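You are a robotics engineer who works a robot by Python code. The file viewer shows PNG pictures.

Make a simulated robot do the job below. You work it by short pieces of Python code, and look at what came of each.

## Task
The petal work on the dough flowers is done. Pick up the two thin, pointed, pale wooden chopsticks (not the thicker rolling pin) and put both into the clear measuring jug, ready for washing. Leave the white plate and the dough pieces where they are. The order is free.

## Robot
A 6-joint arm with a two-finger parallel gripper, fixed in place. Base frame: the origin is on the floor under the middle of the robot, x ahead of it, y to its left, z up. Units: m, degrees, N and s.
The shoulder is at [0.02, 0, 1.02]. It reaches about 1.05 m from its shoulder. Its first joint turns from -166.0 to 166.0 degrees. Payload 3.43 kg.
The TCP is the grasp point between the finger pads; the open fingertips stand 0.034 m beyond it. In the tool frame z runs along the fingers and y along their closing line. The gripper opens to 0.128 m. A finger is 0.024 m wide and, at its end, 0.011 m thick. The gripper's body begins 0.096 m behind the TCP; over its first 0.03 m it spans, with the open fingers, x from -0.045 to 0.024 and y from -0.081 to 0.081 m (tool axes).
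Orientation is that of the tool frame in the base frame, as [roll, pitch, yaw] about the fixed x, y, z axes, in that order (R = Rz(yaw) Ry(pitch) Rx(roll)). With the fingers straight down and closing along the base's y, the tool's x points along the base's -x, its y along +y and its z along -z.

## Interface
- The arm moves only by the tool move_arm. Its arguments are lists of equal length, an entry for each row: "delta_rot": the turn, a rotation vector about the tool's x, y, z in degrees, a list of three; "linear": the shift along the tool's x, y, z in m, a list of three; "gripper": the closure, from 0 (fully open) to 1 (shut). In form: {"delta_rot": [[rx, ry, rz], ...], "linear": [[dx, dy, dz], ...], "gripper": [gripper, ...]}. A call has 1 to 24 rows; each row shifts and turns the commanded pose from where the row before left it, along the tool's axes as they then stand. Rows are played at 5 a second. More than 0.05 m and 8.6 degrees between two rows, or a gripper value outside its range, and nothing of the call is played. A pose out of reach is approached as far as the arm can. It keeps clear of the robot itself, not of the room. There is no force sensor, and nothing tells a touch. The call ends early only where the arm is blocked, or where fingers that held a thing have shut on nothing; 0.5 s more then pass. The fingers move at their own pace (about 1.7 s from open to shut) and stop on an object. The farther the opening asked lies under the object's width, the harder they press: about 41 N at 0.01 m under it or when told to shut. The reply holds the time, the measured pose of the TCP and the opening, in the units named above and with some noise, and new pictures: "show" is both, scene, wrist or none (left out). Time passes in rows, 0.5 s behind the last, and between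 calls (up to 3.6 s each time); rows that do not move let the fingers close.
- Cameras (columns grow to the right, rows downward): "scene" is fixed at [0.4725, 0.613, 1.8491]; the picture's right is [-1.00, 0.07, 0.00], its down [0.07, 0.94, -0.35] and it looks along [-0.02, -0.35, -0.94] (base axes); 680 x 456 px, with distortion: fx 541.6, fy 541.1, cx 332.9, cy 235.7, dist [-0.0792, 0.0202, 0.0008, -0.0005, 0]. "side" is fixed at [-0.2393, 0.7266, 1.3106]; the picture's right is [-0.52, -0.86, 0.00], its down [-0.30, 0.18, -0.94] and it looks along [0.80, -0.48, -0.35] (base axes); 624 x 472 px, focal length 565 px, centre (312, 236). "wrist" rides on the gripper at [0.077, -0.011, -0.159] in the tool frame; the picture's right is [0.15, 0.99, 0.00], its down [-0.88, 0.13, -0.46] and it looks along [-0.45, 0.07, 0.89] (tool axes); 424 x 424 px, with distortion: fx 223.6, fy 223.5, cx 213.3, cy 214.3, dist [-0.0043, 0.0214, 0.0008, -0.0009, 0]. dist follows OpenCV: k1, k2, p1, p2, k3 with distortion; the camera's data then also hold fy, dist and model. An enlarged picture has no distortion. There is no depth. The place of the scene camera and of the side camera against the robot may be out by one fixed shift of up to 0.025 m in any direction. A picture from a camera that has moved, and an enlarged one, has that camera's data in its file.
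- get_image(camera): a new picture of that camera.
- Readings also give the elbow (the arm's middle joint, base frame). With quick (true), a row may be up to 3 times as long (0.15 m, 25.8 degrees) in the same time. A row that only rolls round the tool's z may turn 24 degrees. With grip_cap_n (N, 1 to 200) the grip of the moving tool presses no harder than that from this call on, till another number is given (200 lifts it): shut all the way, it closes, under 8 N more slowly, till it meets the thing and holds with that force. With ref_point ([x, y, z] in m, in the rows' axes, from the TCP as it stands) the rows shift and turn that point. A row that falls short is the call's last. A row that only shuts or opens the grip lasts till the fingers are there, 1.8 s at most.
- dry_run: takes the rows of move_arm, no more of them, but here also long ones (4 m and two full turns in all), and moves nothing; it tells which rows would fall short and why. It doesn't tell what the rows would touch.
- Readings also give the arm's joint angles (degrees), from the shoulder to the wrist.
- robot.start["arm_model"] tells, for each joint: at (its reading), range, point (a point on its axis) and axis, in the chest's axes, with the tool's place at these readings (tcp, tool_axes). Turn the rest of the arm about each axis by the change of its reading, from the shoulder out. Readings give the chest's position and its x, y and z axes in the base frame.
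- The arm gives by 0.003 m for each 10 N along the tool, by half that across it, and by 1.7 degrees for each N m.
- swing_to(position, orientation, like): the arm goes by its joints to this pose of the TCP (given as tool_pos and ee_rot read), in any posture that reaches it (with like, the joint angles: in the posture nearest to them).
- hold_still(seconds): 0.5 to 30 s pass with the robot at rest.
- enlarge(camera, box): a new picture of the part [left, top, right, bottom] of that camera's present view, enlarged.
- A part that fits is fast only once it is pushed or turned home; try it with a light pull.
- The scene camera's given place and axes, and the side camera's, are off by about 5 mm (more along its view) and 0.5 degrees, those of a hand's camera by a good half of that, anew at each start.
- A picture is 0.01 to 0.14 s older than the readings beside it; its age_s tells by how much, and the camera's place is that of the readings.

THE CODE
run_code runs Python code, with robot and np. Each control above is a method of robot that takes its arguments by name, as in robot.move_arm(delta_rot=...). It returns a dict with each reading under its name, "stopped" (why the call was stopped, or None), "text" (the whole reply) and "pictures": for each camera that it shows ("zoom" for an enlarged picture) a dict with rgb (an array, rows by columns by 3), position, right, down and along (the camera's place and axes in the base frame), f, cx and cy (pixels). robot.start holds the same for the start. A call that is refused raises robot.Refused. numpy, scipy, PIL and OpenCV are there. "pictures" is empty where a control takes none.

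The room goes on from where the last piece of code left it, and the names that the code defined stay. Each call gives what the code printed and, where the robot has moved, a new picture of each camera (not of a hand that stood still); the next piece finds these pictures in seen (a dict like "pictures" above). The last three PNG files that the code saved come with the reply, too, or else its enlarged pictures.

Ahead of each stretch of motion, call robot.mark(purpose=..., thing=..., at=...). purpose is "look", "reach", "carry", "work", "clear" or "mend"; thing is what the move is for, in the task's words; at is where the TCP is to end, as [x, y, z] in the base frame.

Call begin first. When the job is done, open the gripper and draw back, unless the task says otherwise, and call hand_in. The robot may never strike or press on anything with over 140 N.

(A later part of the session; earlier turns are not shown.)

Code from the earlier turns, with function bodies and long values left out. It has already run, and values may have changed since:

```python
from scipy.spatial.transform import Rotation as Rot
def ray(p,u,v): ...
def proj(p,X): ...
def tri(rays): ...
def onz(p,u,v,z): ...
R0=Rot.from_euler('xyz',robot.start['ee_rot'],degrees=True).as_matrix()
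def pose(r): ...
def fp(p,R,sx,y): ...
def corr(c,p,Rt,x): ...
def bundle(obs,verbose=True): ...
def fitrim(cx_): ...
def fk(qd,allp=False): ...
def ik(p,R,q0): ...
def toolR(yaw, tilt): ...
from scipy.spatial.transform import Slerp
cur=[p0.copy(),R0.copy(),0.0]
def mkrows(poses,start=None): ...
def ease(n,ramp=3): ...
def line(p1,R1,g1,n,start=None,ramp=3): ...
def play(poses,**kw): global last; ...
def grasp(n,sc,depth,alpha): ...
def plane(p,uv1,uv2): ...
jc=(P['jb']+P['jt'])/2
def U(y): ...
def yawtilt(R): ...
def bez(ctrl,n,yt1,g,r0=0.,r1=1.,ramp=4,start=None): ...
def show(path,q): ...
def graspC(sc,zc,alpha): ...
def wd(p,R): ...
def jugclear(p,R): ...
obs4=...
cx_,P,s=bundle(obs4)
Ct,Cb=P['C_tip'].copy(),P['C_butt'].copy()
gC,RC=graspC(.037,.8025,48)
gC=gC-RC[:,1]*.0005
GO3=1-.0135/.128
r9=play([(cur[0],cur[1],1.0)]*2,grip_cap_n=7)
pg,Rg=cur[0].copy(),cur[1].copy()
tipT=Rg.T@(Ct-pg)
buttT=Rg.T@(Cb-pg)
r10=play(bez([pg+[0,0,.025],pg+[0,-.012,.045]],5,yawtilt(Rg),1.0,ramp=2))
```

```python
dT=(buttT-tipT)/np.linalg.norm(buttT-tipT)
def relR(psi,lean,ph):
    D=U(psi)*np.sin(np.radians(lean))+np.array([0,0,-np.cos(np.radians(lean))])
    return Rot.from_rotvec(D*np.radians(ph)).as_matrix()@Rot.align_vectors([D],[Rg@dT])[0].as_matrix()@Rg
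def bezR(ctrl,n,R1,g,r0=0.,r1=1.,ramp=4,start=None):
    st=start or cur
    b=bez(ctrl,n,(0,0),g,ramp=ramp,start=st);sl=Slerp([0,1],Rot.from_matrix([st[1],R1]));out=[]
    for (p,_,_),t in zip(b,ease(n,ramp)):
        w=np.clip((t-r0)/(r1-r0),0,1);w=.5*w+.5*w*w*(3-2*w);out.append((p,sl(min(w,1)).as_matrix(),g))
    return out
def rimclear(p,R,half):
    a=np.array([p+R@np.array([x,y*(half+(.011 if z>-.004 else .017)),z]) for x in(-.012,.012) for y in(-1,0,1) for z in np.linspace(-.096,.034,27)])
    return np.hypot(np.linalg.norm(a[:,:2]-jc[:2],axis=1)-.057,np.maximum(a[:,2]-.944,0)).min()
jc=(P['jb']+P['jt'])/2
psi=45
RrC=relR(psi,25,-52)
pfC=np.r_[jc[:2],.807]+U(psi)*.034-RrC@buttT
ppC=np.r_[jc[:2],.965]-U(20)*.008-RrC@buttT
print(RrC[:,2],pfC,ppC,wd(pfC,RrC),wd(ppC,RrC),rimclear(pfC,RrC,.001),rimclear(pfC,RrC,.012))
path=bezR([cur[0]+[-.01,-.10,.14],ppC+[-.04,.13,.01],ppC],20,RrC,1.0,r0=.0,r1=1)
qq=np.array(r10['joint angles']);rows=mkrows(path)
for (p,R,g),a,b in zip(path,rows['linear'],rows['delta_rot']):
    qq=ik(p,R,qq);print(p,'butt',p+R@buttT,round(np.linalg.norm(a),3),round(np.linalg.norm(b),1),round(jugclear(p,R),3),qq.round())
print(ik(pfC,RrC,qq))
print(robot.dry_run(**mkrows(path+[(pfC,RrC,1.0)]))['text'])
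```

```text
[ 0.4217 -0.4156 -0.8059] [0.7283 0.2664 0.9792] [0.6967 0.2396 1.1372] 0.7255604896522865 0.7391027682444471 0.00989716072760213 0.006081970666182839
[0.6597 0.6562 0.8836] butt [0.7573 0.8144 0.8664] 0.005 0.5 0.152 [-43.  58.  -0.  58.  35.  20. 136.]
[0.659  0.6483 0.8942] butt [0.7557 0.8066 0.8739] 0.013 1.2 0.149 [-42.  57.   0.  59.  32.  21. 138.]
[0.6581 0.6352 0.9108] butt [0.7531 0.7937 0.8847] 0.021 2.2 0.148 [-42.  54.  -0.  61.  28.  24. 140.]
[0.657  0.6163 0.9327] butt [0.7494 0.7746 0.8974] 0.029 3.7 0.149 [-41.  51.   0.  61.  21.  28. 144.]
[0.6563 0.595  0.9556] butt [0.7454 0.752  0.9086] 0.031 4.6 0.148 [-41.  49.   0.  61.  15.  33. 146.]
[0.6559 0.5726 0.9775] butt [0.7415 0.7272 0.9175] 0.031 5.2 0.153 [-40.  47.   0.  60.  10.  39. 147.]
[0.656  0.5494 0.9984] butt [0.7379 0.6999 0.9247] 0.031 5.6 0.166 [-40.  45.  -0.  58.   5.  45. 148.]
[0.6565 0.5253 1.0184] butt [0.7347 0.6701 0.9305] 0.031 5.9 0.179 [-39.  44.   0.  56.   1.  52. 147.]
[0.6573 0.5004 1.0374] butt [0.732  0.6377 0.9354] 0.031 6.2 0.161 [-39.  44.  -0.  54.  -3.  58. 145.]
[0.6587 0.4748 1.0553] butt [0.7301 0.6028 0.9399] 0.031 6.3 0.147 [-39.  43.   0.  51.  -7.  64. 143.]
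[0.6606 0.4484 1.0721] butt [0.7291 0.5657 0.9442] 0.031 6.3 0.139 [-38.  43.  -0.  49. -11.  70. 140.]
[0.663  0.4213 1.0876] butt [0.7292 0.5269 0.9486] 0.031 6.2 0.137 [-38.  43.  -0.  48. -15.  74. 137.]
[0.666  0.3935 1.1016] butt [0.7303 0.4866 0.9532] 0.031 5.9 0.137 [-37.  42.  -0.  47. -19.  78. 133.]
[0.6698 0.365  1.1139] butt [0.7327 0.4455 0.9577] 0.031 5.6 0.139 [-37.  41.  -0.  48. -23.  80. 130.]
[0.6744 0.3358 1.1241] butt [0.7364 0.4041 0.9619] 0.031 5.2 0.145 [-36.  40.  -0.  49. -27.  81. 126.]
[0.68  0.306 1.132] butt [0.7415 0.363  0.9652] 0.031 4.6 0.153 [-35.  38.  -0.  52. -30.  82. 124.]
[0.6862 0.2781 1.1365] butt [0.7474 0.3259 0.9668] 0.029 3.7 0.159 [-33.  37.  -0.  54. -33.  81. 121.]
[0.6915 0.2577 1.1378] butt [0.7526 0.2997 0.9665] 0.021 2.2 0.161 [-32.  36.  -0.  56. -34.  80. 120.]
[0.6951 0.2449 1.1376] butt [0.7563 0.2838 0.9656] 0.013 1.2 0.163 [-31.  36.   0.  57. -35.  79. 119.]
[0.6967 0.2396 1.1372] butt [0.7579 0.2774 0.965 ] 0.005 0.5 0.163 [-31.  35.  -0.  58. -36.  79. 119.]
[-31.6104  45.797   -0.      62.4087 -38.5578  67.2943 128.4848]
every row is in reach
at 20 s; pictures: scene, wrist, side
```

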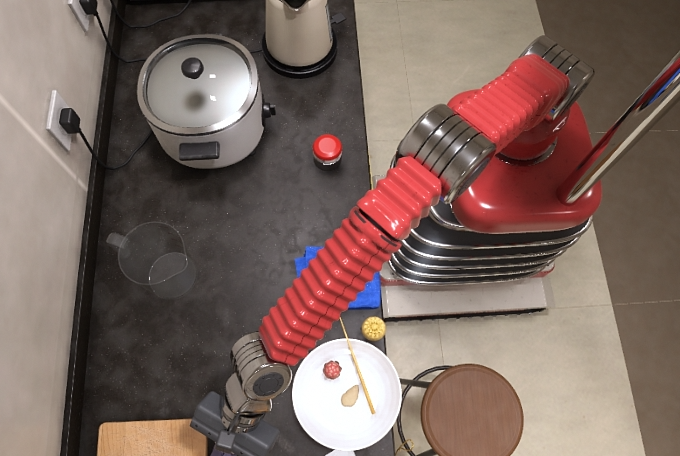

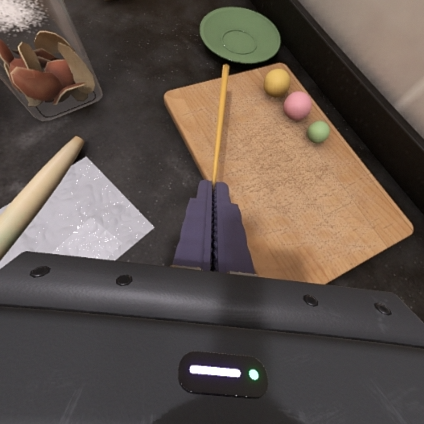

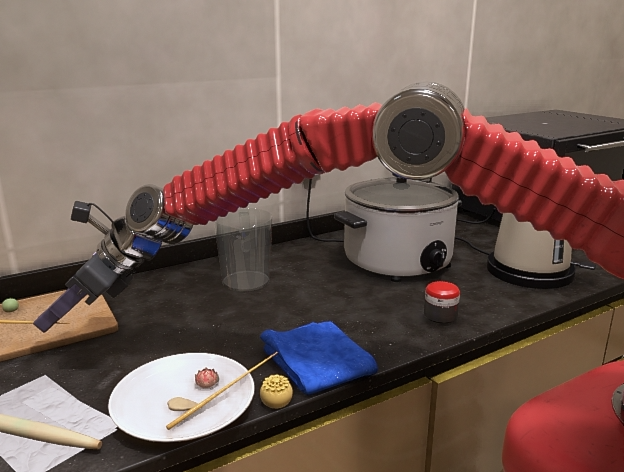

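```python
RrC=relR(psi,22,-48)
pfC=np.r_[jc[:2],.807]+U(psi)*.034-RrC@buttT
ppC=np.r_[jc[:2],.968]-U(20)*.005-RrC@buttT
print(RrC[:,2],pfC,ppC,wd(pfC,RrC),wd(ppC,RrC),rimclear(pfC,RrC,.001),rimclear(pfC,RrC,.012))
path=bezR([cur[0]+[-.01,-.10,.14],ppC+[-.045,.13,.012],ppC],20,RrC,1.0,r0=.0,r1=1)
print(max(wd(p,R) for p,R,g in path),[(p+R@buttT).round(3).tolist() for p,R,g in path[-7:]])
t=robot.dry_run(**mkrows(path+[(pfC,RrC,1.0)]))['text'];print(t)
if 'every row' in t and max(wd(p,R) for p,R,g in path)<.785:
    robot.mark(purpose='carry',thing='fallen chopstick',at=pfC.tolist())
    r11=play(path)
    w11=robot.enlarge(camera='wrist',box=[130,10,320,200])
    s11=robot.enlarge(camera='side',box=[150,90,350,300])
    c11=robot.enlarge(camera='scene',box=[80,180,230,310])
```

```text
[ 0.3533 -0.4534 -0.8183] [0.7358 0.2731 0.983 ] [0.7071 0.2473 1.144 ] 0.7558609201608886 0.7726546725481614 0.017643599844758783 0.010313142122039572
0.7888396559938464 [[0.734, 0.447, 0.96], [0.738, 0.405, 0.965], [0.743, 0.364, 0.968], [0.749, 0.327, 0.97], [0.755, 0.301, 0.97], [0.759, 0.285, 0.969], [0.761, 0.278, 0.968]]
every row is in reach
at 20 s; pictures: scene, wrist, side
```

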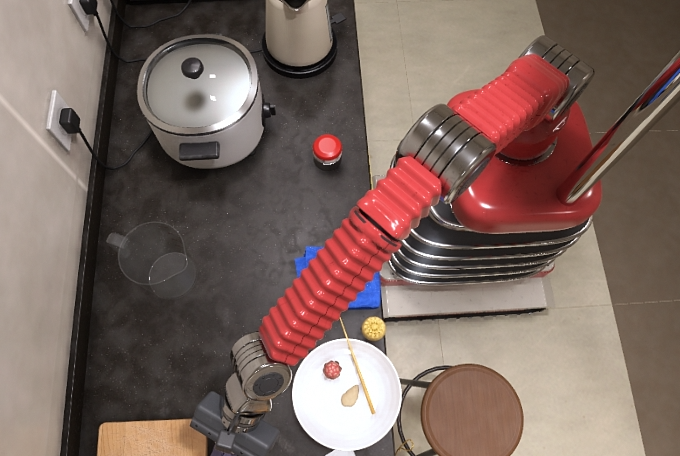

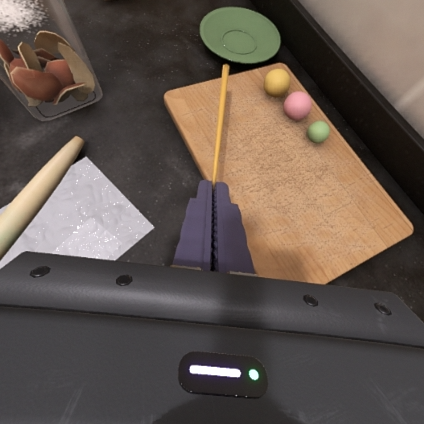

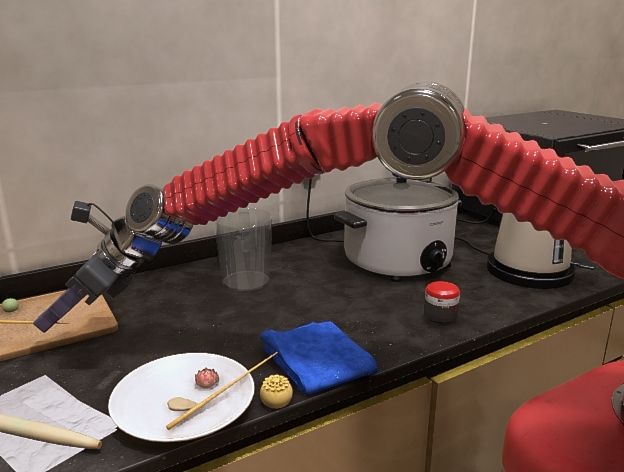

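```python
RrC=relR(psi,22,-53)
pfC=np.r_[jc[:2],.807]+U(psi)*.034-RrC@buttT
ppC=np.r_[jc[:2],.968]-U(20)*.005-RrC@buttT
path=bezR([cur[0]+[-.012,-.10,.14],ppC+[-.05,.13,.012],ppC],20,RrC,1.0,r0=.0,r1=1)
print(max(wd(p,R) for p,R,g in path),rimclear(pfC,RrC,.012))
robot.mark(purpose='carry',thing='fallen chopstick',at=pfC.tolist())
r11=play(path)
w11=robot.enlarge(camera='wrist',box=[130,10,320,200])
s11=robot.enlarge(camera='side',box=[150,90,350,300])
c11=robot.enlarge(camera='scene',box=[80,180,230,310])
W11,S11,C11=[z['pictures']['zoom'] for z in (w11,s11,c11)]
p11,R11=pose(r11)
for X in(p11+R11@tipT,p11+R11@buttT,P['jb'],P['jt']):
    print(X,proj(corr('wrist',W11,R11,cx_),X),proj(corr('side',S11,R11,cx_),X),proj(corr('scene',C11,R11,cx_),X))
```

```text
0.7764605612329284 0.010285482835256085
stopped None pos [0.7066 0.2473 1.1428] err [ 0.0011  0.0003 -0.0007] [-0.1337  0.2479  0.3014] open 0.0019 q [-31.5, 39.2, 0.0, 50.6, -36.4, 83.2, 114.4]
[0.7072 0.2241 1.1579] [167.7711 508.0632] [375.6586  50.1827] [317.9202 -42.2698]
[0.7624 0.2797 0.9677] [212.8201 118.0498] [297.5653 262.0505] [321.4095 240.534 ]
[0.7656 0.2804 0.8016] [147.0284 -13.7182] [303.6733 428.9447] [406.0297 335.0469]
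[0.7652 0.2798 0.9434] [204.55    95.2588] [297.4713 286.8499] [330.9828 256.4781]
at 24 s; pictures: scene, wrist, side, 060_zoom.png, 061_zoom.png, 062_zoom.png
```

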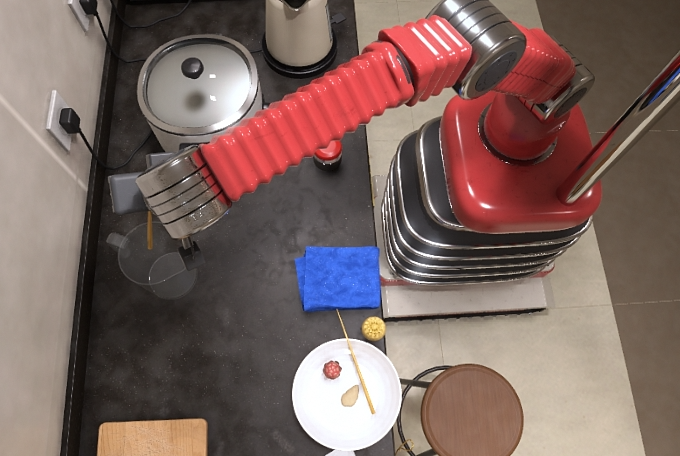

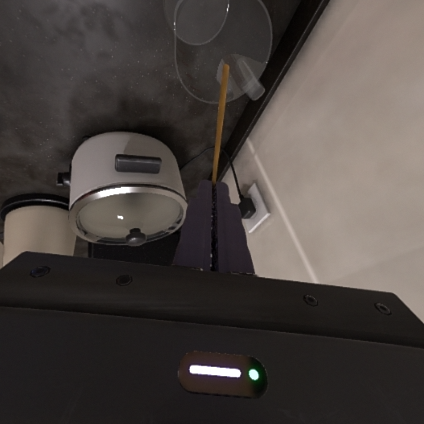

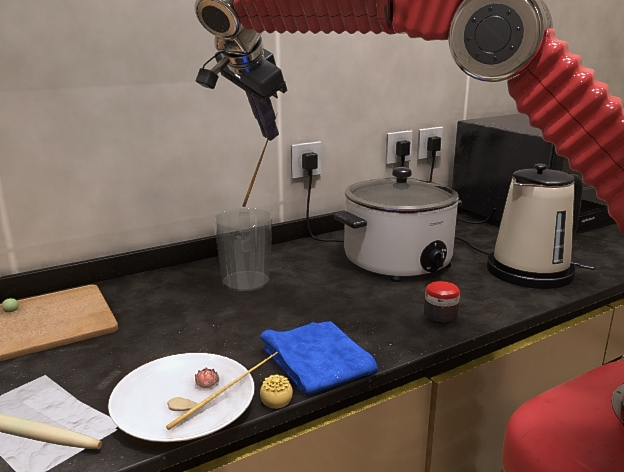

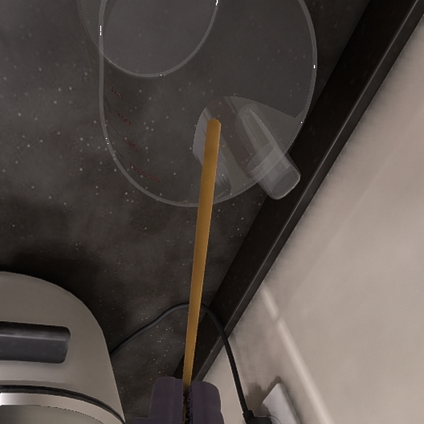

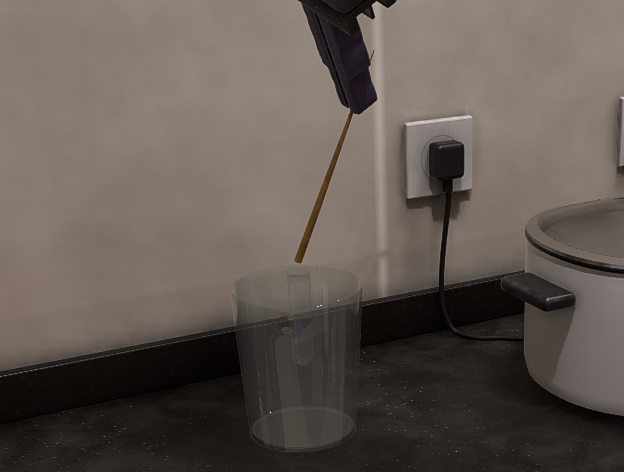

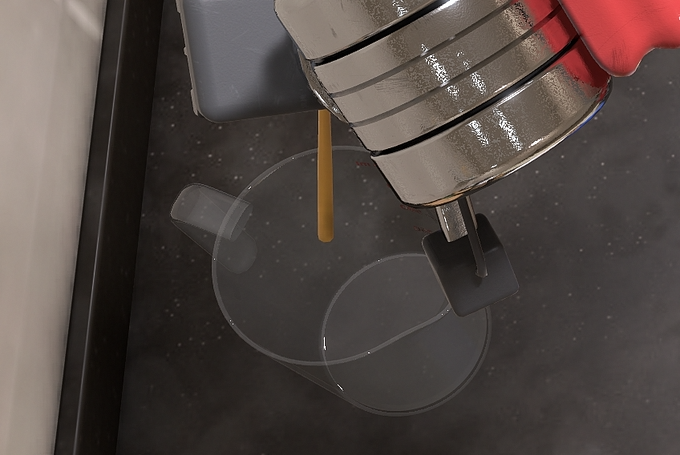

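```python
robot.mark(purpose='carry',thing='fallen chopstick',at=pfC.tolist())
r12=play(line(pfC,RrC,1.0,10,ramp=3))
s12=robot.enlarge(camera='side',box=[190,180,310,300])
w12=robot.enlarge(camera='wrist',box=[110,20,320,230])
S12=s12['pictures']['zoom'];p12,R12=pose(r12)
b=p12+R12@buttT;print(b,proj(corr('side',S12,R12,cx_),b),R12)
```

```text
stopped None pos [0.7343 0.2725 0.9822] err [ 0.     -0.0003 -0.0003] [-0.1337  0.2479  0.3014] open 0.0019 q [-32.1, 48.3, 0.0, 57.4, -38.6, 70.9, 124.8]
[0.7901 0.3049 0.8071] [236.9046 380.892 ] [[-0.0469  0.9108  0.4101]
 [ 0.8665  0.2414 -0.4369]
 [-0.497   0.3349 -0.8005]]
at 27 s; pictures: scene, wrist, side, 065_zoom.png, 066_zoom.png
```

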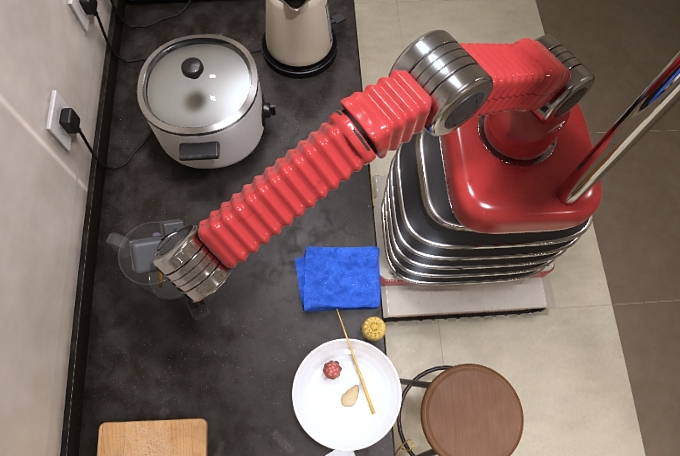

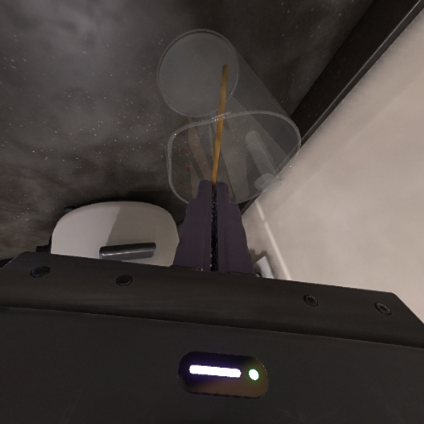

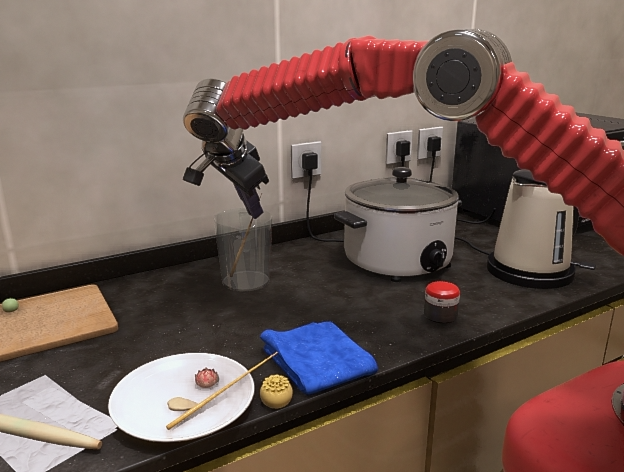

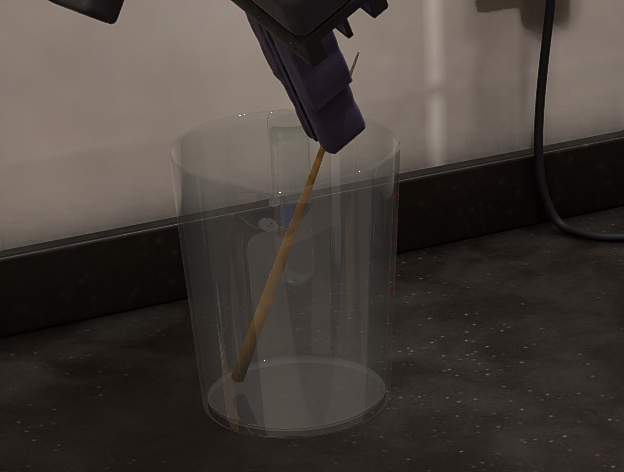

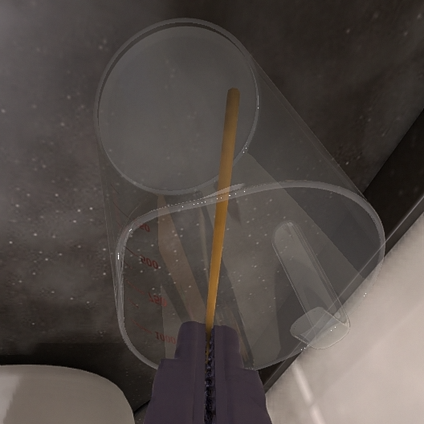

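```python
za=robot.enlarge(camera='scene',box=[285,295,435,455]);zb=robot.enlarge(camera='side',box=[150,335,300,455])
gB,RB=grasp('B',.079,.0105,15)
preB=gB-RB[:,2]*.045
GO4=1-.021/.128
pathB=bezR([cur[0]-cur[1][:,2]*.13,preB+[.05,-.02,.13],preB],19,RB,GO4,r0=.08,r1=.95,ramp=4)
qq=np.array(r12['joint angles']);rows=mkrows(pathB)
for (p,R,g),a,b in zip(pathB,rows['linear'],rows['delta_rot']):
    qq=ik(p,R,qq);print(p,round(np.linalg.norm(a),3),round(np.linalg.norm(b),1),round(rimclear(p,R,.011),3),round(jugclear(p,R),3),qq.round())
print(gB,[fp(gB,RB,sx,y) for sx in(1,-1) for y in(-.0215,.0215)])
```

```text
[0.7319 0.2752 0.9867] 0.005 0.0 0.014 0.011 [-32.  48.   0.  57. -39.  72. 125.]
[0.7255 0.2816 0.9962] 0.013 0.0 0.015 0.021 [-33.  48.  -0.  57. -38.  73. 125.]
[0.7132 0.2929 1.0086] 0.021 0.0 0.024 0.033 [-34.  46.   0.  57. -38.  74. 125.]
[0.6936 0.3096 1.0209] 0.029 0.9 0.044 0.046 [-36.  45.  -0.  58. -37.  76. 125.]
[0.6704 0.3282 1.0287] 0.031 1.3 0.062 0.062 [-38.  44.  -0.  58. -36.  78. 126.]
[0.6461 0.3469 1.0321] 0.031 1.6 0.081 0.074 [-40.  43.   0.  59. -34.  80. 126.]
[0.6213 0.3654 1.032 ] 0.031 1.8 0.101 0.087 [-42.  42.  -0.  60. -33.  82. 127.]
[0.5965 0.3834 1.0289] 0.031 1.9 0.123 0.105 [-44.  42.   0.  60. -31.  83. 128.]
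[0.5717 0.401  1.0233] 0.031 2.0 0.147 0.128 [-46.  42.  -0.  61. -29.  84. 129.]
[0.5472 0.4181 1.0153] 0.031 2.1 0.172 0.153 [-48.  42.  -0.  62. -27.  85. 130.]
[0.5232 0.4345 1.0052] 0.031 2.0 0.198 0.178 [-50.  42.   0.  63. -25.  86. 131.]
[0.4996 0.4502 0.9927] 0.031 2.0 0.225 0.205 [-52.  42.   0.  63. -23.  86. 132.]
[0.4769 0.4649 0.978 ] 0.031 1.9 0.252 0.232 [-53.  43.  -0.  64. -21.  85. 133.]
[0.4553 0.4786 0.9608] 0.031 1.7 0.278 0.258 [-55.  43.  -0.  65. -19.  85. 134.]
[0.4352 0.4907 0.9407] 0.031 1.4 0.302 0.28 [-57.  44.  -0.  67. -18.  84. 135.]
[0.4186 0.5001 0.9195] 0.029 1.1 0.321 0.288 [-58.  45.   0.  68. -16.  82. 136.]
[0.4083 0.5054 0.9022] 0.021 0.5 0.333 0.294 [-59.  46.  -0.  69. -16.  80. 137.]
[0.4028 0.508  0.8905] 0.013 0.0 0.339 0.298 [-59.  47.   0.  69. -16.  79. 138.]
[0.4008 0.5088 0.8856] 0.005 0.0 0.341 0.299 [-59.  47.  -0.  70. -16.  79. 138.]
[0.4053 0.493  0.8437] [array([0.3851, 0.4854, 0.8079]), array([0.4265, 0.4972, 0.8079]), array([0.391 , 0.4648, 0.8163]), array([0.4324, 0.4767, 0.8163])]
at 27 s; pictures: 068_zoom.png, 069_zoom.png
```

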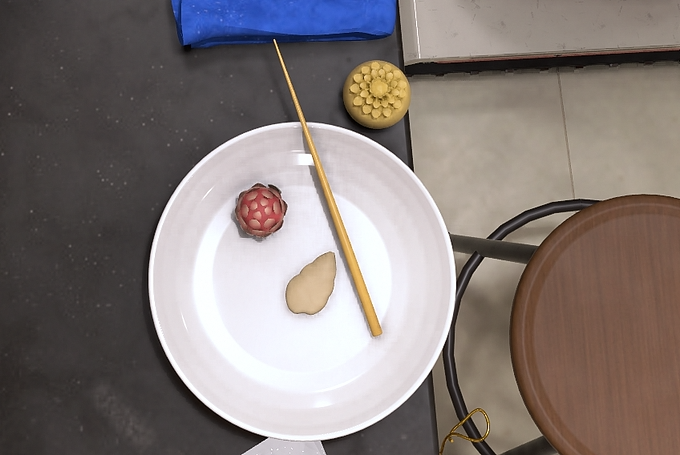

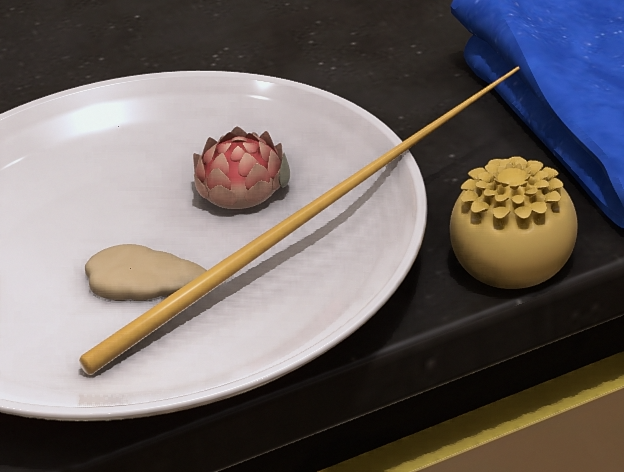

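```python
robot.mark(purpose='clear',thing='first chopstick',at=cur[0].tolist())
r13=play([(cur[0],cur[1],GO4)])
if r13['opening']>.017:
    robot.mark(purpose='reach',thing='second chopstick',at=gB.tolist())
    r14=play(pathB)
    w14=robot.enlarge(camera='wrist',box=[130,85,305,260])
    s14=robot.enlarge(camera='side',box=[160,330,295,440])
    j14=robot.enlarge(camera='scene',box=[95,205,215,310])
    W14,S14,J14=[z['pictures']['zoom'] for z in (w14,s14,j14)]
    p14,R14=pose(r14)
    for X in(P['B_tip'],P['B_butt'],fp(p14,R14,1,.0105),fp(p14,R14,1,-.0105),fp(p14,R14,1,-.0215),fp(p14,R14,-1,-.0215)):
        print(X,proj(corr('wrist',W14,R14,cx_),X),proj(corr('side',S14,R14,cx_),X))
```

```text
stopped None pos [0.7342 0.273  0.9818] err [-0.0001  0.0002 -0.0007] [-0.1832 -0.2727 -0.0093] open 0.0208 q [-32.2, 48.7, 0.0, 57.0, -38.9, 71.4, 124.8]
stopped None pos [0.4026 0.5097 0.8846] err [ 0.0018  0.0009 -0.001 ] [-0.1658 -0.1499  0.0865] open 0.0208 q [-59.3, 46.9, 0.0, 69.5, -15.9, 79.1, 138.5]
[0.4396 0.3734 0.8322] [169.608  395.8455] [527.4981  95.6689]
[0.3837 0.5684 0.8092] [231.3394   2.7588] [ 54.5297 419.4331]
[0.4133 0.5109 0.8488] [233.5313 233.3474] [188.6391 207.5756]
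[0.3931 0.5051 0.8487] [177.0151 225.3995] [227.8305 234.0358]
[0.3825 0.5021 0.8487] [147.1014 221.1926] [248.9075 248.2661]
[0.3884 0.4815 0.8572] [141.1364 278.6453] [300.6935 196.9374]
at 32 s; pictures: scene, wrist, side, 072_zoom.png, 073_zoom.png, 074_zoom.png
```

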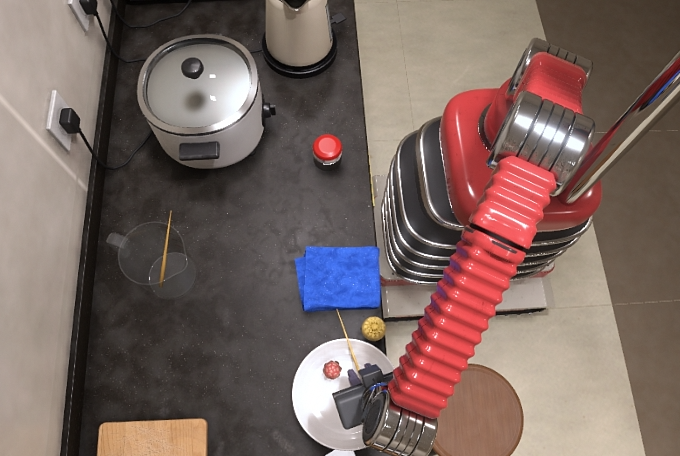

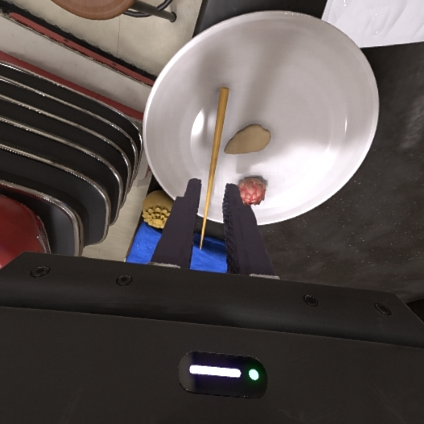

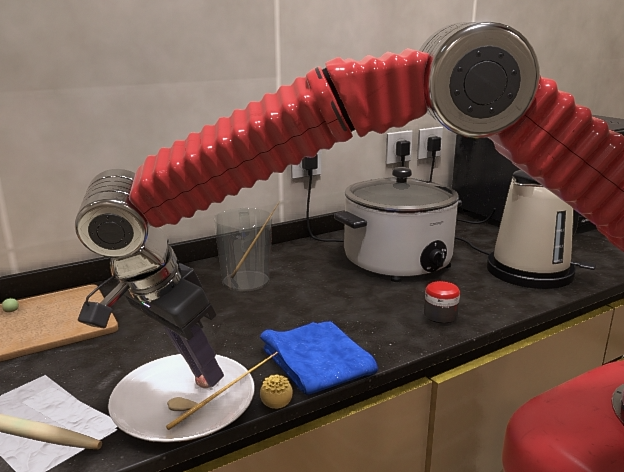

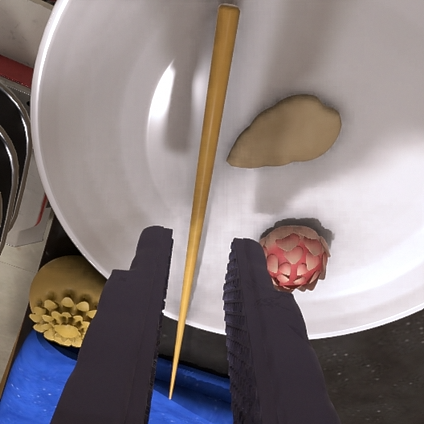

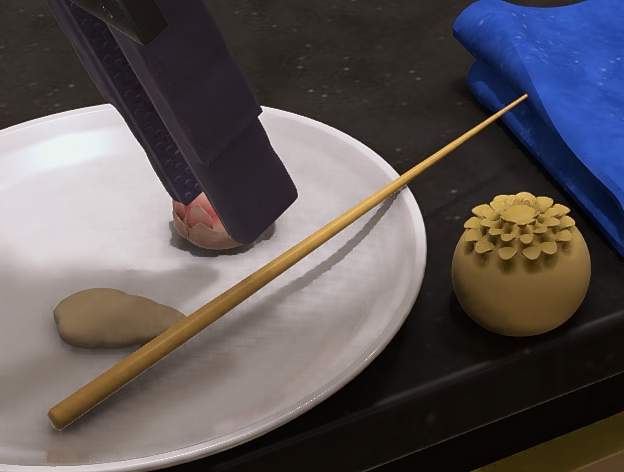

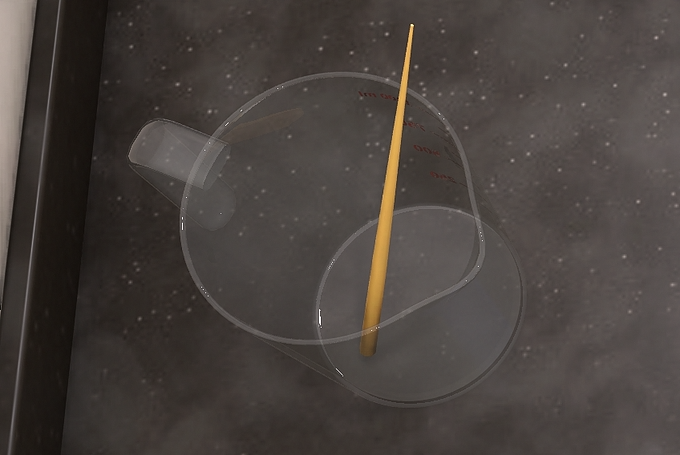

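```python
obs5=obs4+[('wrist',W14,R14,'B_tip',(170,398),1.5),('wrist',W14,R14,'B_butt',(230,6),1.5),('wrist',W14,R14,fp(p14,R14,1,-.0105),(173,229),2),('wrist',W14,R14,fp(p14,R14,1,.0105),(233,237),2),
('side',S14,R14,fp(p14,R14,1,-.0215),(247,247),2.5),('side',S14,R14,fp(p14,R14,-1,-.0215),(299,196),2.5)]
cx_,P,s=bundle(obs5,False);print(P['B_tip'],P['B_butt'])
gB,RB=grasp('B',.078,.010,15);print(gB)
cur[0]=cur[0]+(p14-cur[0])*.5
robot.mark(purpose='reach',thing='second chopstick',at=gB.tolist())
r15=play(line(gB,RB,GO4,5,ramp=2))
w15=robot.enlarge(camera='wrist',box=[130,85,305,260])
s15=robot.enlarge(camera='side',box=[160,330,295,440])
```

```text
[0.4396 0.3734 0.8325] [0.3836 0.5681 0.8095]
[0.405  0.4938 0.8444]
stopped None pos [0.4043 0.4921 0.8448] err [-0.0007 -0.0017  0.0004] [-0.1209 -0.0286 -0.053 ] open 0.0208 q [-58.3, 47.6, 0.0, 74.5, -16.5, 73.3, 139.3]
at 34 s; pictures: scene, wrist, side, 077_zoom.png, 078_zoom.png
```

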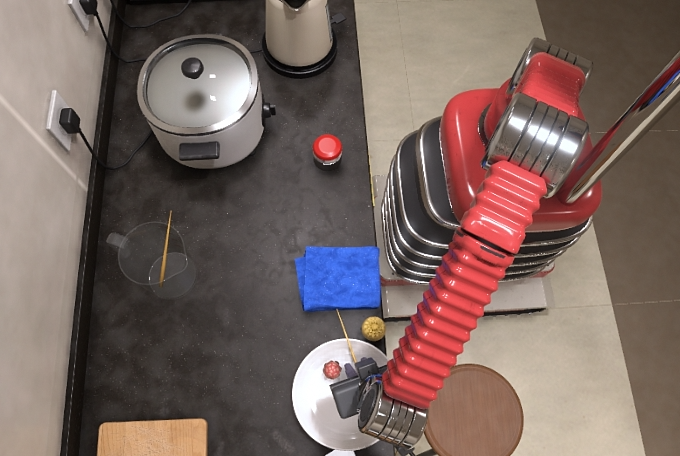

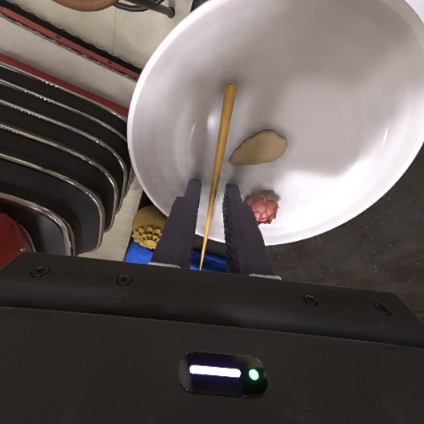

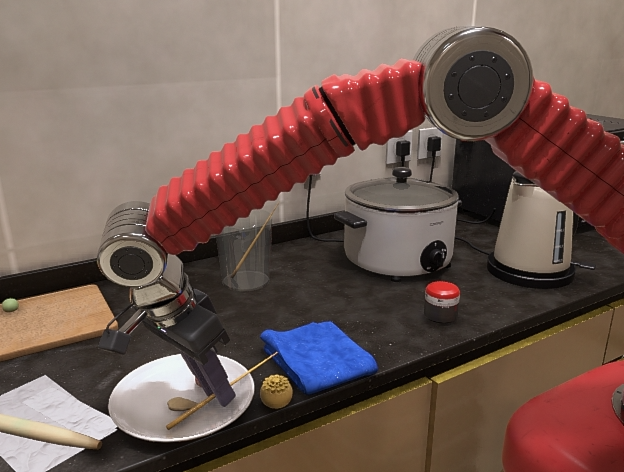

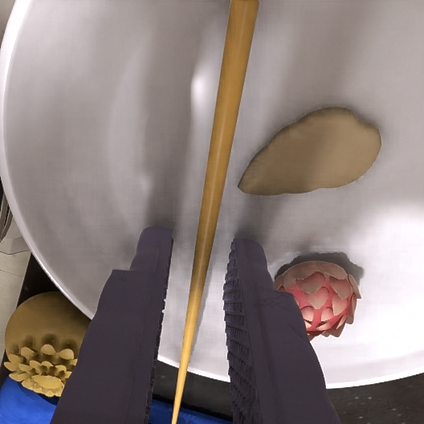

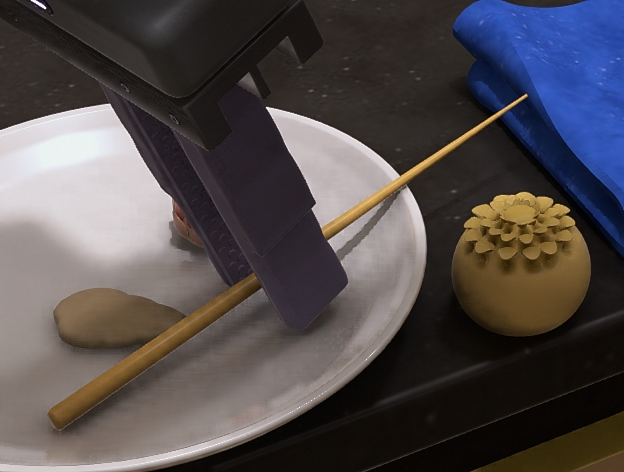

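```python
g=cur[0]+cur[1]@np.array([0,.001,.0008])
r16=play([(g,cur[1],1.0)]*5,grip_cap_n=7)
w16=robot.enlarge(camera='wrist',box=[120,70,310,260])
s16=robot.enlarge(camera='side',box=[160,330,295,440])
j16=robot.enlarge(camera='side',box=[190,195,300,300])
```

```text
stopped None pos [0.4058 0.4925 0.8424] err [-0.0002 -0.0013 -0.0012] [-0.1209 -0.0286 -0.053 ] open 0.0043 q [-58.3, 47.9, 0.0, 74.3, -16.5, 73.3, 139.2]
at 35 s; pictures: scene, wrist, side, 081_zoom.png, 082_zoom.png, 083_zoom.png
```

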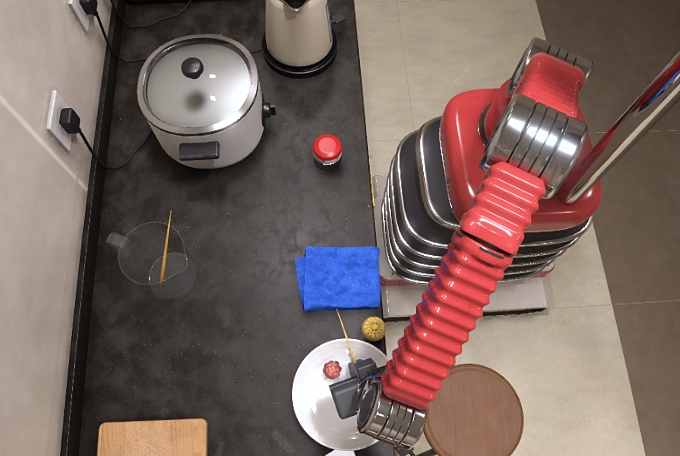

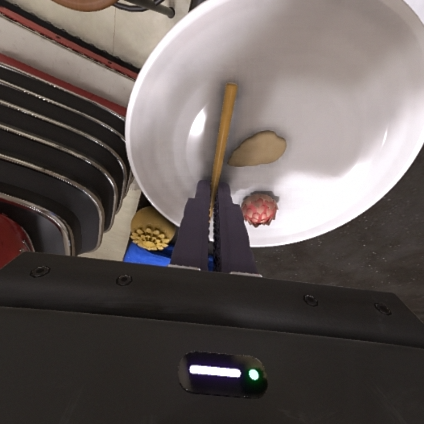

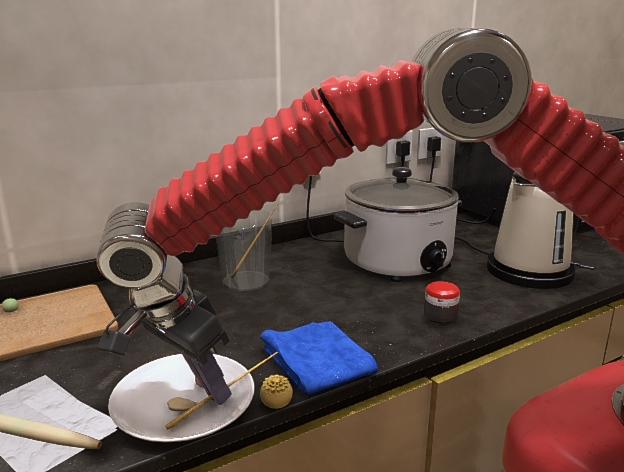

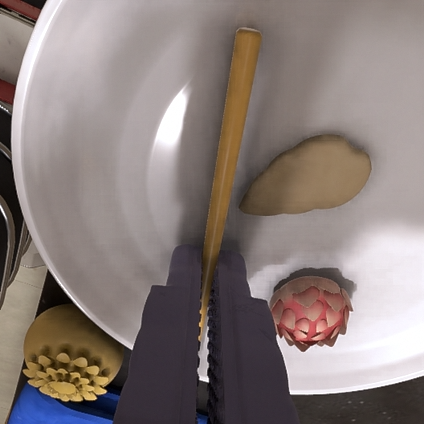

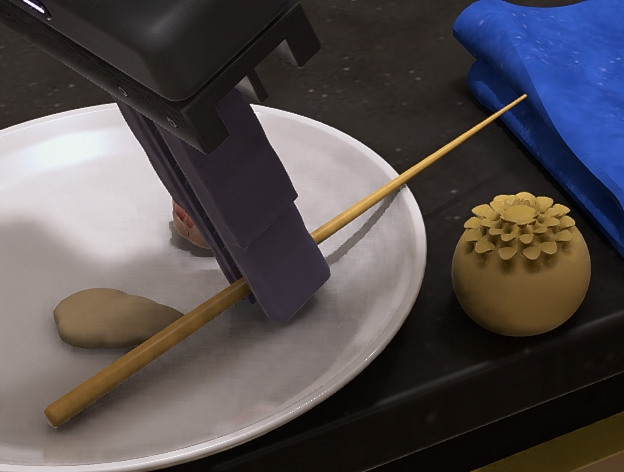

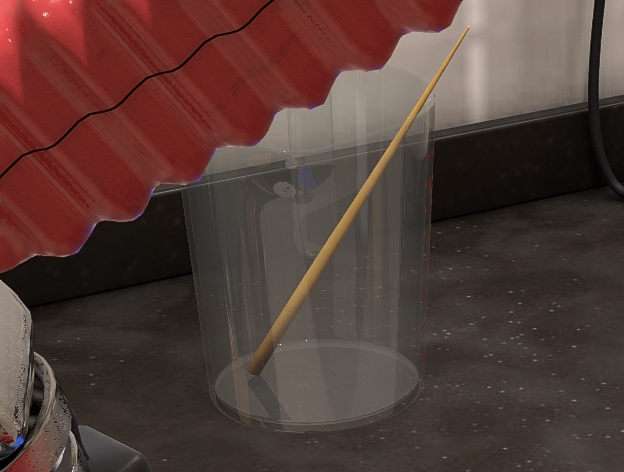

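```python
Ja,Jb=corr('scene',J14,R0,cx_),corr('side',j16['pictures']['zoom'],R0,cx_)
c_t=tri([ray(Ja,412,24),ray(Jb,469,26)]);c_b=tri([ray(Ja,367.5,354),ray(Jb,254,372)]);print(c_t,c_b)
Cpts=c_b[0]+np.linspace(0,1,60)[:,None]*(c_t[0]-c_b[0])
pg,Rg=cur[0].copy(),cur[1].copy()
tipT=Rg.T@(P['B_tip']-pg);buttT=Rg.T@(P['B_butt']-pg);tipT[1]=0;buttT[1]=0;print(tipT,buttT)
jc=(P['jb']+P['jt'])/2
from scipy.spatial.distance import cdist
fing=np.array([[x,y*(.0105+(.011 if z>-.004 else .017)),z] for x in(-.012,0,.012) for y in(-1,-.5,0,.5,1) for z in np.linspace(-.096,.034,27)])
body=np.array([[x,y,z] for x in np.linspace(-.045,.024,6) for y in np.linspace(-.09,.09,19) for z in(-.096,-.11,-.126)])
stick=tipT+np.linspace(0,1,60)[:,None]*(buttT-tipT)
def wall(a):
    r=np.linalg.norm(a[:,:2]-jc[:2],axis=1);rw=.047+.011*np.clip((a[:,2]-.802)/.142,0,1)
    return np.hypot(r-rw,np.maximum(a[:,2]-.944,0)).min()
def clear(p,R):
    f=p+fing@R.T;b=p+body@R.T;s_=p+stick@R.T
    return np.array([wall(f),wall(b),wall(s_),cdist(f,Cpts).min()-.002,cdist(b,Cpts).min()-.001,cdist(s_,Cpts).min()-.007])
res=[]
for yw in(-85,-90,-95,-100,-110):
  for lean in(26,29,32):
    R=toolR(yw,-(75-lean))
    for th in(-50,-60,-70,-80,-90):
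        pf=np.r_[jc[:2],.806]+U(th)*.036-R@tipT;pp=np.r_[jc[:2],.965]+[.012,-.005,0]-R@tipT
        c=np.min([clear(pp+(pf-pp)*t,R) for t in(.5,.7,.85,1)],axis=0)
        res.append((np.delete(c,2).min(),yw,lean,th,c,wd(pp,R)))
res.sort(key=lambda t:-t[0])
for r in res[:25]:print(r[1:4],r[4],round(r[5],3))
```

```text
(array([0.7235, 0.216 , 0.9806]), [np.float64(0.0011223335526798022), np.float64(0.0011223335526798863)]) (array([0.7882, 0.3031, 0.8056]), [np.float64(3.306888150245272e-05), np.float64(3.306888150240236e-05)])
[-0.1122  0.      0.0561] [0.0848 0.     0.0034]
(-85, 29, -60) [0.002  0.0381 0.0103 0.0179 0.0103 0.0039] 0.817
(-95, 29, -70) [0.0017 0.0381 0.0103 0.0147 0.0076 0.004 ] 0.793
(-90, 29, -70) [0.0043 0.0389 0.0113 0.014  0.0096 0.0016] 0.805
(-100, 29, -80) [0.0039 0.0389 0.0113 0.0095 0.0062 0.0016] 0.782
(-85, 26, -60) [0.0015 0.043  0.0113 0.0148 0.0165 0.0052] 0.813
(-95, 26, -70) [0.0015 0.043  0.0113 0.0112 0.0102 0.0051] 0.787
(-90, 26, -70) [0.0015 0.0439 0.0113 0.0106 0.0145 0.0029] 0.8
(-100, 26, -80) [0.0015 0.0439 0.0113 0.0058 0.0091 0.0025] 0.775
(-110, 29, -90) [0.0036 0.0389 0.0113 0.0019 0.0018 0.0012] 0.761
(-85, 26, -70) [0.0024 0.0445 0.0113 0.0095 0.0186 0.0009] 0.813
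(-110, 32, -90) [0.0009 0.035  0.0037 0.0097 0.0054 0.0007] 0.771
(-90, 32, -60) [0.0007 0.0336 0.0002 0.0231 0.0009 0.0051] 0.81
(-95, 26, -60) [0.0007 0.0403 0.0113 0.0167 0.0086 0.0092] 0.787
(-85, 26, -50) [0.0007 0.0403 0.0113 0.0202 0.0137 0.0089] 0.813
(-100, 32, -80) [0.0006 0.035  0.0037 0.0141 0.0025 0.0007] 0.79
(-85, 32, -60) [0.0005 0.0344 0.0024 0.0214 0.0062 0.0027] 0.82
(-85, 32, -50) [0.0005 0.0323 0.0007 0.0267 0.0033 0.0066] 0.82
(-95, 32, -60) [0.0005 0.0323 0.0007 0.0243 0.0042 0.0074] 0.8
(-100, 29, -60) [0.0005 0.0346 0.0035 0.0206 0.0022 0.0104] 0.782
(-110, 26, -80) [0.0005 0.0417 0.0113 0.0037 0.0076 0.007 ] 0.751
(-90, 26, -60) [0.0005 0.0417 0.0113 0.016  0.0117 0.0072] 0.8
(-100, 26, -70) [0.0005 0.0417 0.0113 0.0114 0.0075 0.0072] 0.775
(-95, 29, -60) [0.0005 0.0358 0.0061 0.0202 0.0054 0.0083] 0.793
(-100, 32, -70) [0.0004 0.0336 0.0002 0.0195 0.0046 0.0056] 0.79
(-110, 29, -70) [0.0003 0.0346 0.0035 0.0128 0.0019 0.0107] 0.761
at 35 s; pictures: none, as the robot has not moved
```

```python
from scipy.optimize import differential_evolution
fing=np.array([[x,y*(.007+(.011 if z>-.004 else .017)),z] for x in(-.012,0,.012) for y in(-1,0,1) for z in np.linspace(-.096,.034,27)])
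def mk(v):
    yw,lean,side,th,rr=v
    R=Rot.from_rotvec(U(yw)*np.radians(side)).as_matrix()@toolR(yw,-(75-lean))
    pf=np.r_[jc[:2],.806]+U(th)*rr-R@tipT;pp=np.r_[jc[:2],.965]+[.012,-.005,0]-R@tipT
    return pp,pf,R
def cost(v,full=False):
    pp,pf,R=mk(v);c=np.min([clear(pp+(pf-pp)*t,R) for t in(.6,.8,1)],axis=0)
    if full:return c,wd(pp,R)
    return -min(c[0],c[1],c[2]*1.2,c[3],c[4],c[5]*1.8)+max(0,wd(pp,R)-.782)
o=differential_evolution(cost,[(-120,-80),(18,32),(-15,15),(-110,-40),(.025,.04)],maxiter=25,popsize=10,seed=1,polish=False)
print(o.x,cost(o.x,True))
ppB,pfB,RrB=mk(o.x)
path=bezR([pg+[0,0,.17],ppB+[-.18,.12,.03],ppB],22,RrB,1.0,r0=.06)
show(path,np.array(r16['joint angles']))
print([clear(p,R).min().round(3) for p,R,g in path[-7:]],pfB,pfB-RrB[:,2]*.251)
print(robot.dry_run(**mkrows(path+[(pfB,RrB,1.0)]))['text'])
```

```text
[-85.5345  26.4083   6.5444 -48.0482   0.0377] (array([0.01  , 0.0389, 0.0096, 0.0115, 0.0103, 0.0058]), np.float64(0.7807453329935384))
[0.406 0.494 0.849] tip [0.441 0.374 0.838] 0.005 0.0 [-58.  48.   0.  74. -16.  74. 139.]
[0.407 0.494 0.861] tip [0.441 0.373 0.85 ] 0.012 0.0 [-58.  47.   0.  73. -16.  75. 138.]
[0.409 0.493 0.88 ] tip [0.443 0.373 0.868] 0.02 0.4 [-58.  45.  -0.  73. -16.  76. 138.]
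[0.414 0.49  0.906] tip [0.448 0.371 0.89 ] 0.027 2.3 [-57.  43.  -0.  73. -15.  77. 136.]
[0.424 0.486 0.933] tip [0.457 0.368 0.91 ] 0.029 3.1 [-55.  40.   0.  74. -13.  76. 134.]
[0.437 0.481 0.959] tip [0.469 0.364 0.928] 0.029 3.6 [-53.  37.   0.  74. -11.  75. 132.]
[0.453 0.474 0.982] tip [0.484 0.359 0.943] 0.029 4.0 [-51.  35.  -0.  74.  -8.  74. 129.]
[0.471 0.466 1.003] tip [0.501 0.354 0.955] 0.029 4.4 [-48.  33.   0.  74.  -5.  73. 125.]
[0.491 0.457 1.021] tip [0.52  0.349 0.964] 0.029 4.7 [-45.  32.   0.  73.  -1.  71. 122.]
[0.513 0.447 1.037] tip [0.541 0.344 0.971] 0.029 4.9 [-41.  31.  -0.  73.   3.  70. 117.]
[0.536 0.435 1.051] tip [0.562 0.339 0.976] 0.029 5.0 [-37.  30.  -0.  72.   8.  69. 113.]
[0.559 0.424 1.063] tip [0.584 0.334 0.979] 0.029 5.1 [-34.  30.  -0.  71.  13.  68. 108.]
[0.584 0.411 1.072] tip [0.607 0.329 0.981] 0.029 5.1 [-30.  31.  -0.  70.  19.  68. 103.]
[0.608 0.398 1.08 ] tip [0.631 0.323 0.981] 0.029 4.9 [-26.  32.  -0.  68.  24.  68.  99.]
[0.633 0.384 1.085] tip [0.654 0.318 0.98 ] 0.029 4.7 [-23.  34.  -0.  65.  30.  69.  95.]
[0.658 0.37  1.089] tip [0.678 0.312 0.979] 0.029 4.5 [-20.  36.  -0.  62.  35.  70.  91.]
[0.683 0.355 1.09 ] tip [0.702 0.305 0.977] 0.029 4.1 [-17.  39.  -0.  59.  39.  72.  89.]
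[0.708 0.34  1.091] tip [0.725 0.297 0.974] 0.029 3.6 [-14.  43.  -0.  54.  43.  74.  87.]
[0.73  0.326 1.089] tip [0.747 0.289 0.971] 0.027 2.9 [-12.  47.  -0.  49.  46.  77.  86.]
[0.747 0.316 1.088] tip [0.763 0.282 0.968] 0.02 1.8 [-10.  50.  -0.  44.  48.  79.  86.]
[0.757 0.309 1.086] tip [0.773 0.277 0.966] 0.012 1.0 [-9. 52. -0. 41. 48. 80. 86.]
[0.761 0.306 1.086] tip [0.777 0.275 0.965] 0.005 0.4 [-9. 53. -0. 39. 49. 81. 86.]
[np.float64(0.049), np.float64(0.035), np.float64(0.034), np.float64(0.047), np.float64(0.052), np.float64(0.052), np.float64(0.05)] [0.7741 0.2832 0.9265] [0.7699 0.094  1.0915]
every row is in reach
at 35 s; pictures: scene, wrist, side
```

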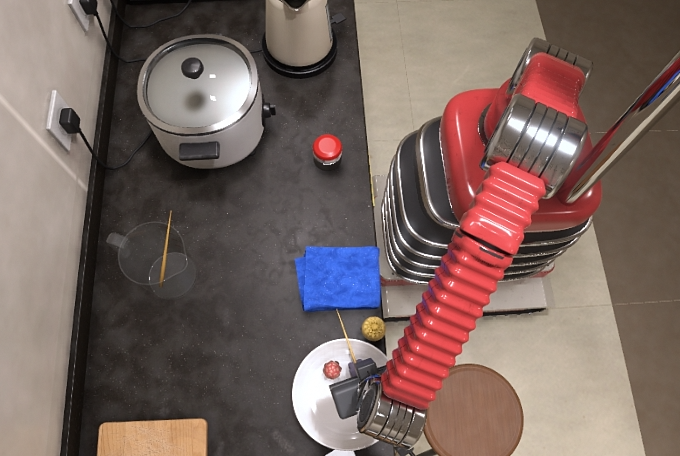

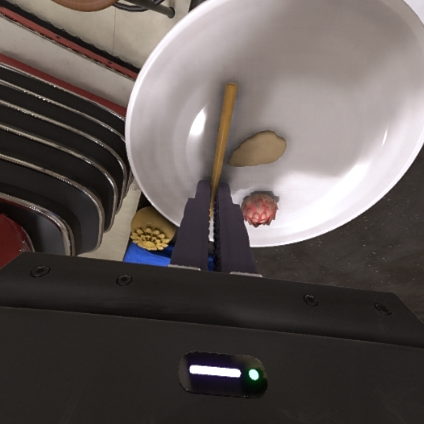

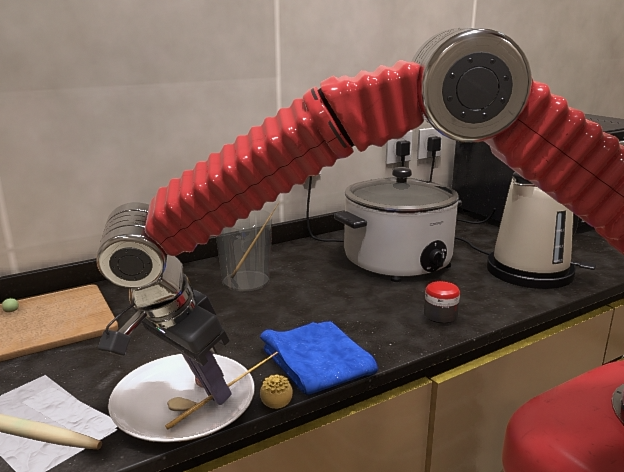

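```python
robot.mark(purpose='carry',thing='second chopstick',at=pfB.tolist())
r17=play(bezR([pg+[0,0,.03],pg+[.005,-.002,.05]],5,Rg,1.0,ramp=2))
w17=robot.enlarge(camera='wrist',box=[120,70,310,260])
s17=robot.enlarge(camera='side',box=[155,295,290,405])
p17,R17=pose(r17)
for T in(tipT,buttT):print(proj(corr('side',s17['pictures']['zoom'],R17,cx_),cur[0]+cur[1]@T))
```

```text
stopped None pos [0.4104 0.4919 0.8928] err [-0.0006  0.0001 -0.0008] [-0.1209 -0.0286 -0.053 ] open 0.0048 q [-57.8, 44.8, 0.0, 72.1, -16.2, 78.2, 137.3]
[542.0028 116.0957]
[ 60.6794 422.0147]
at 37 s; pictures: scene, wrist, side, 088_zoom.png, 089_zoom.png
```

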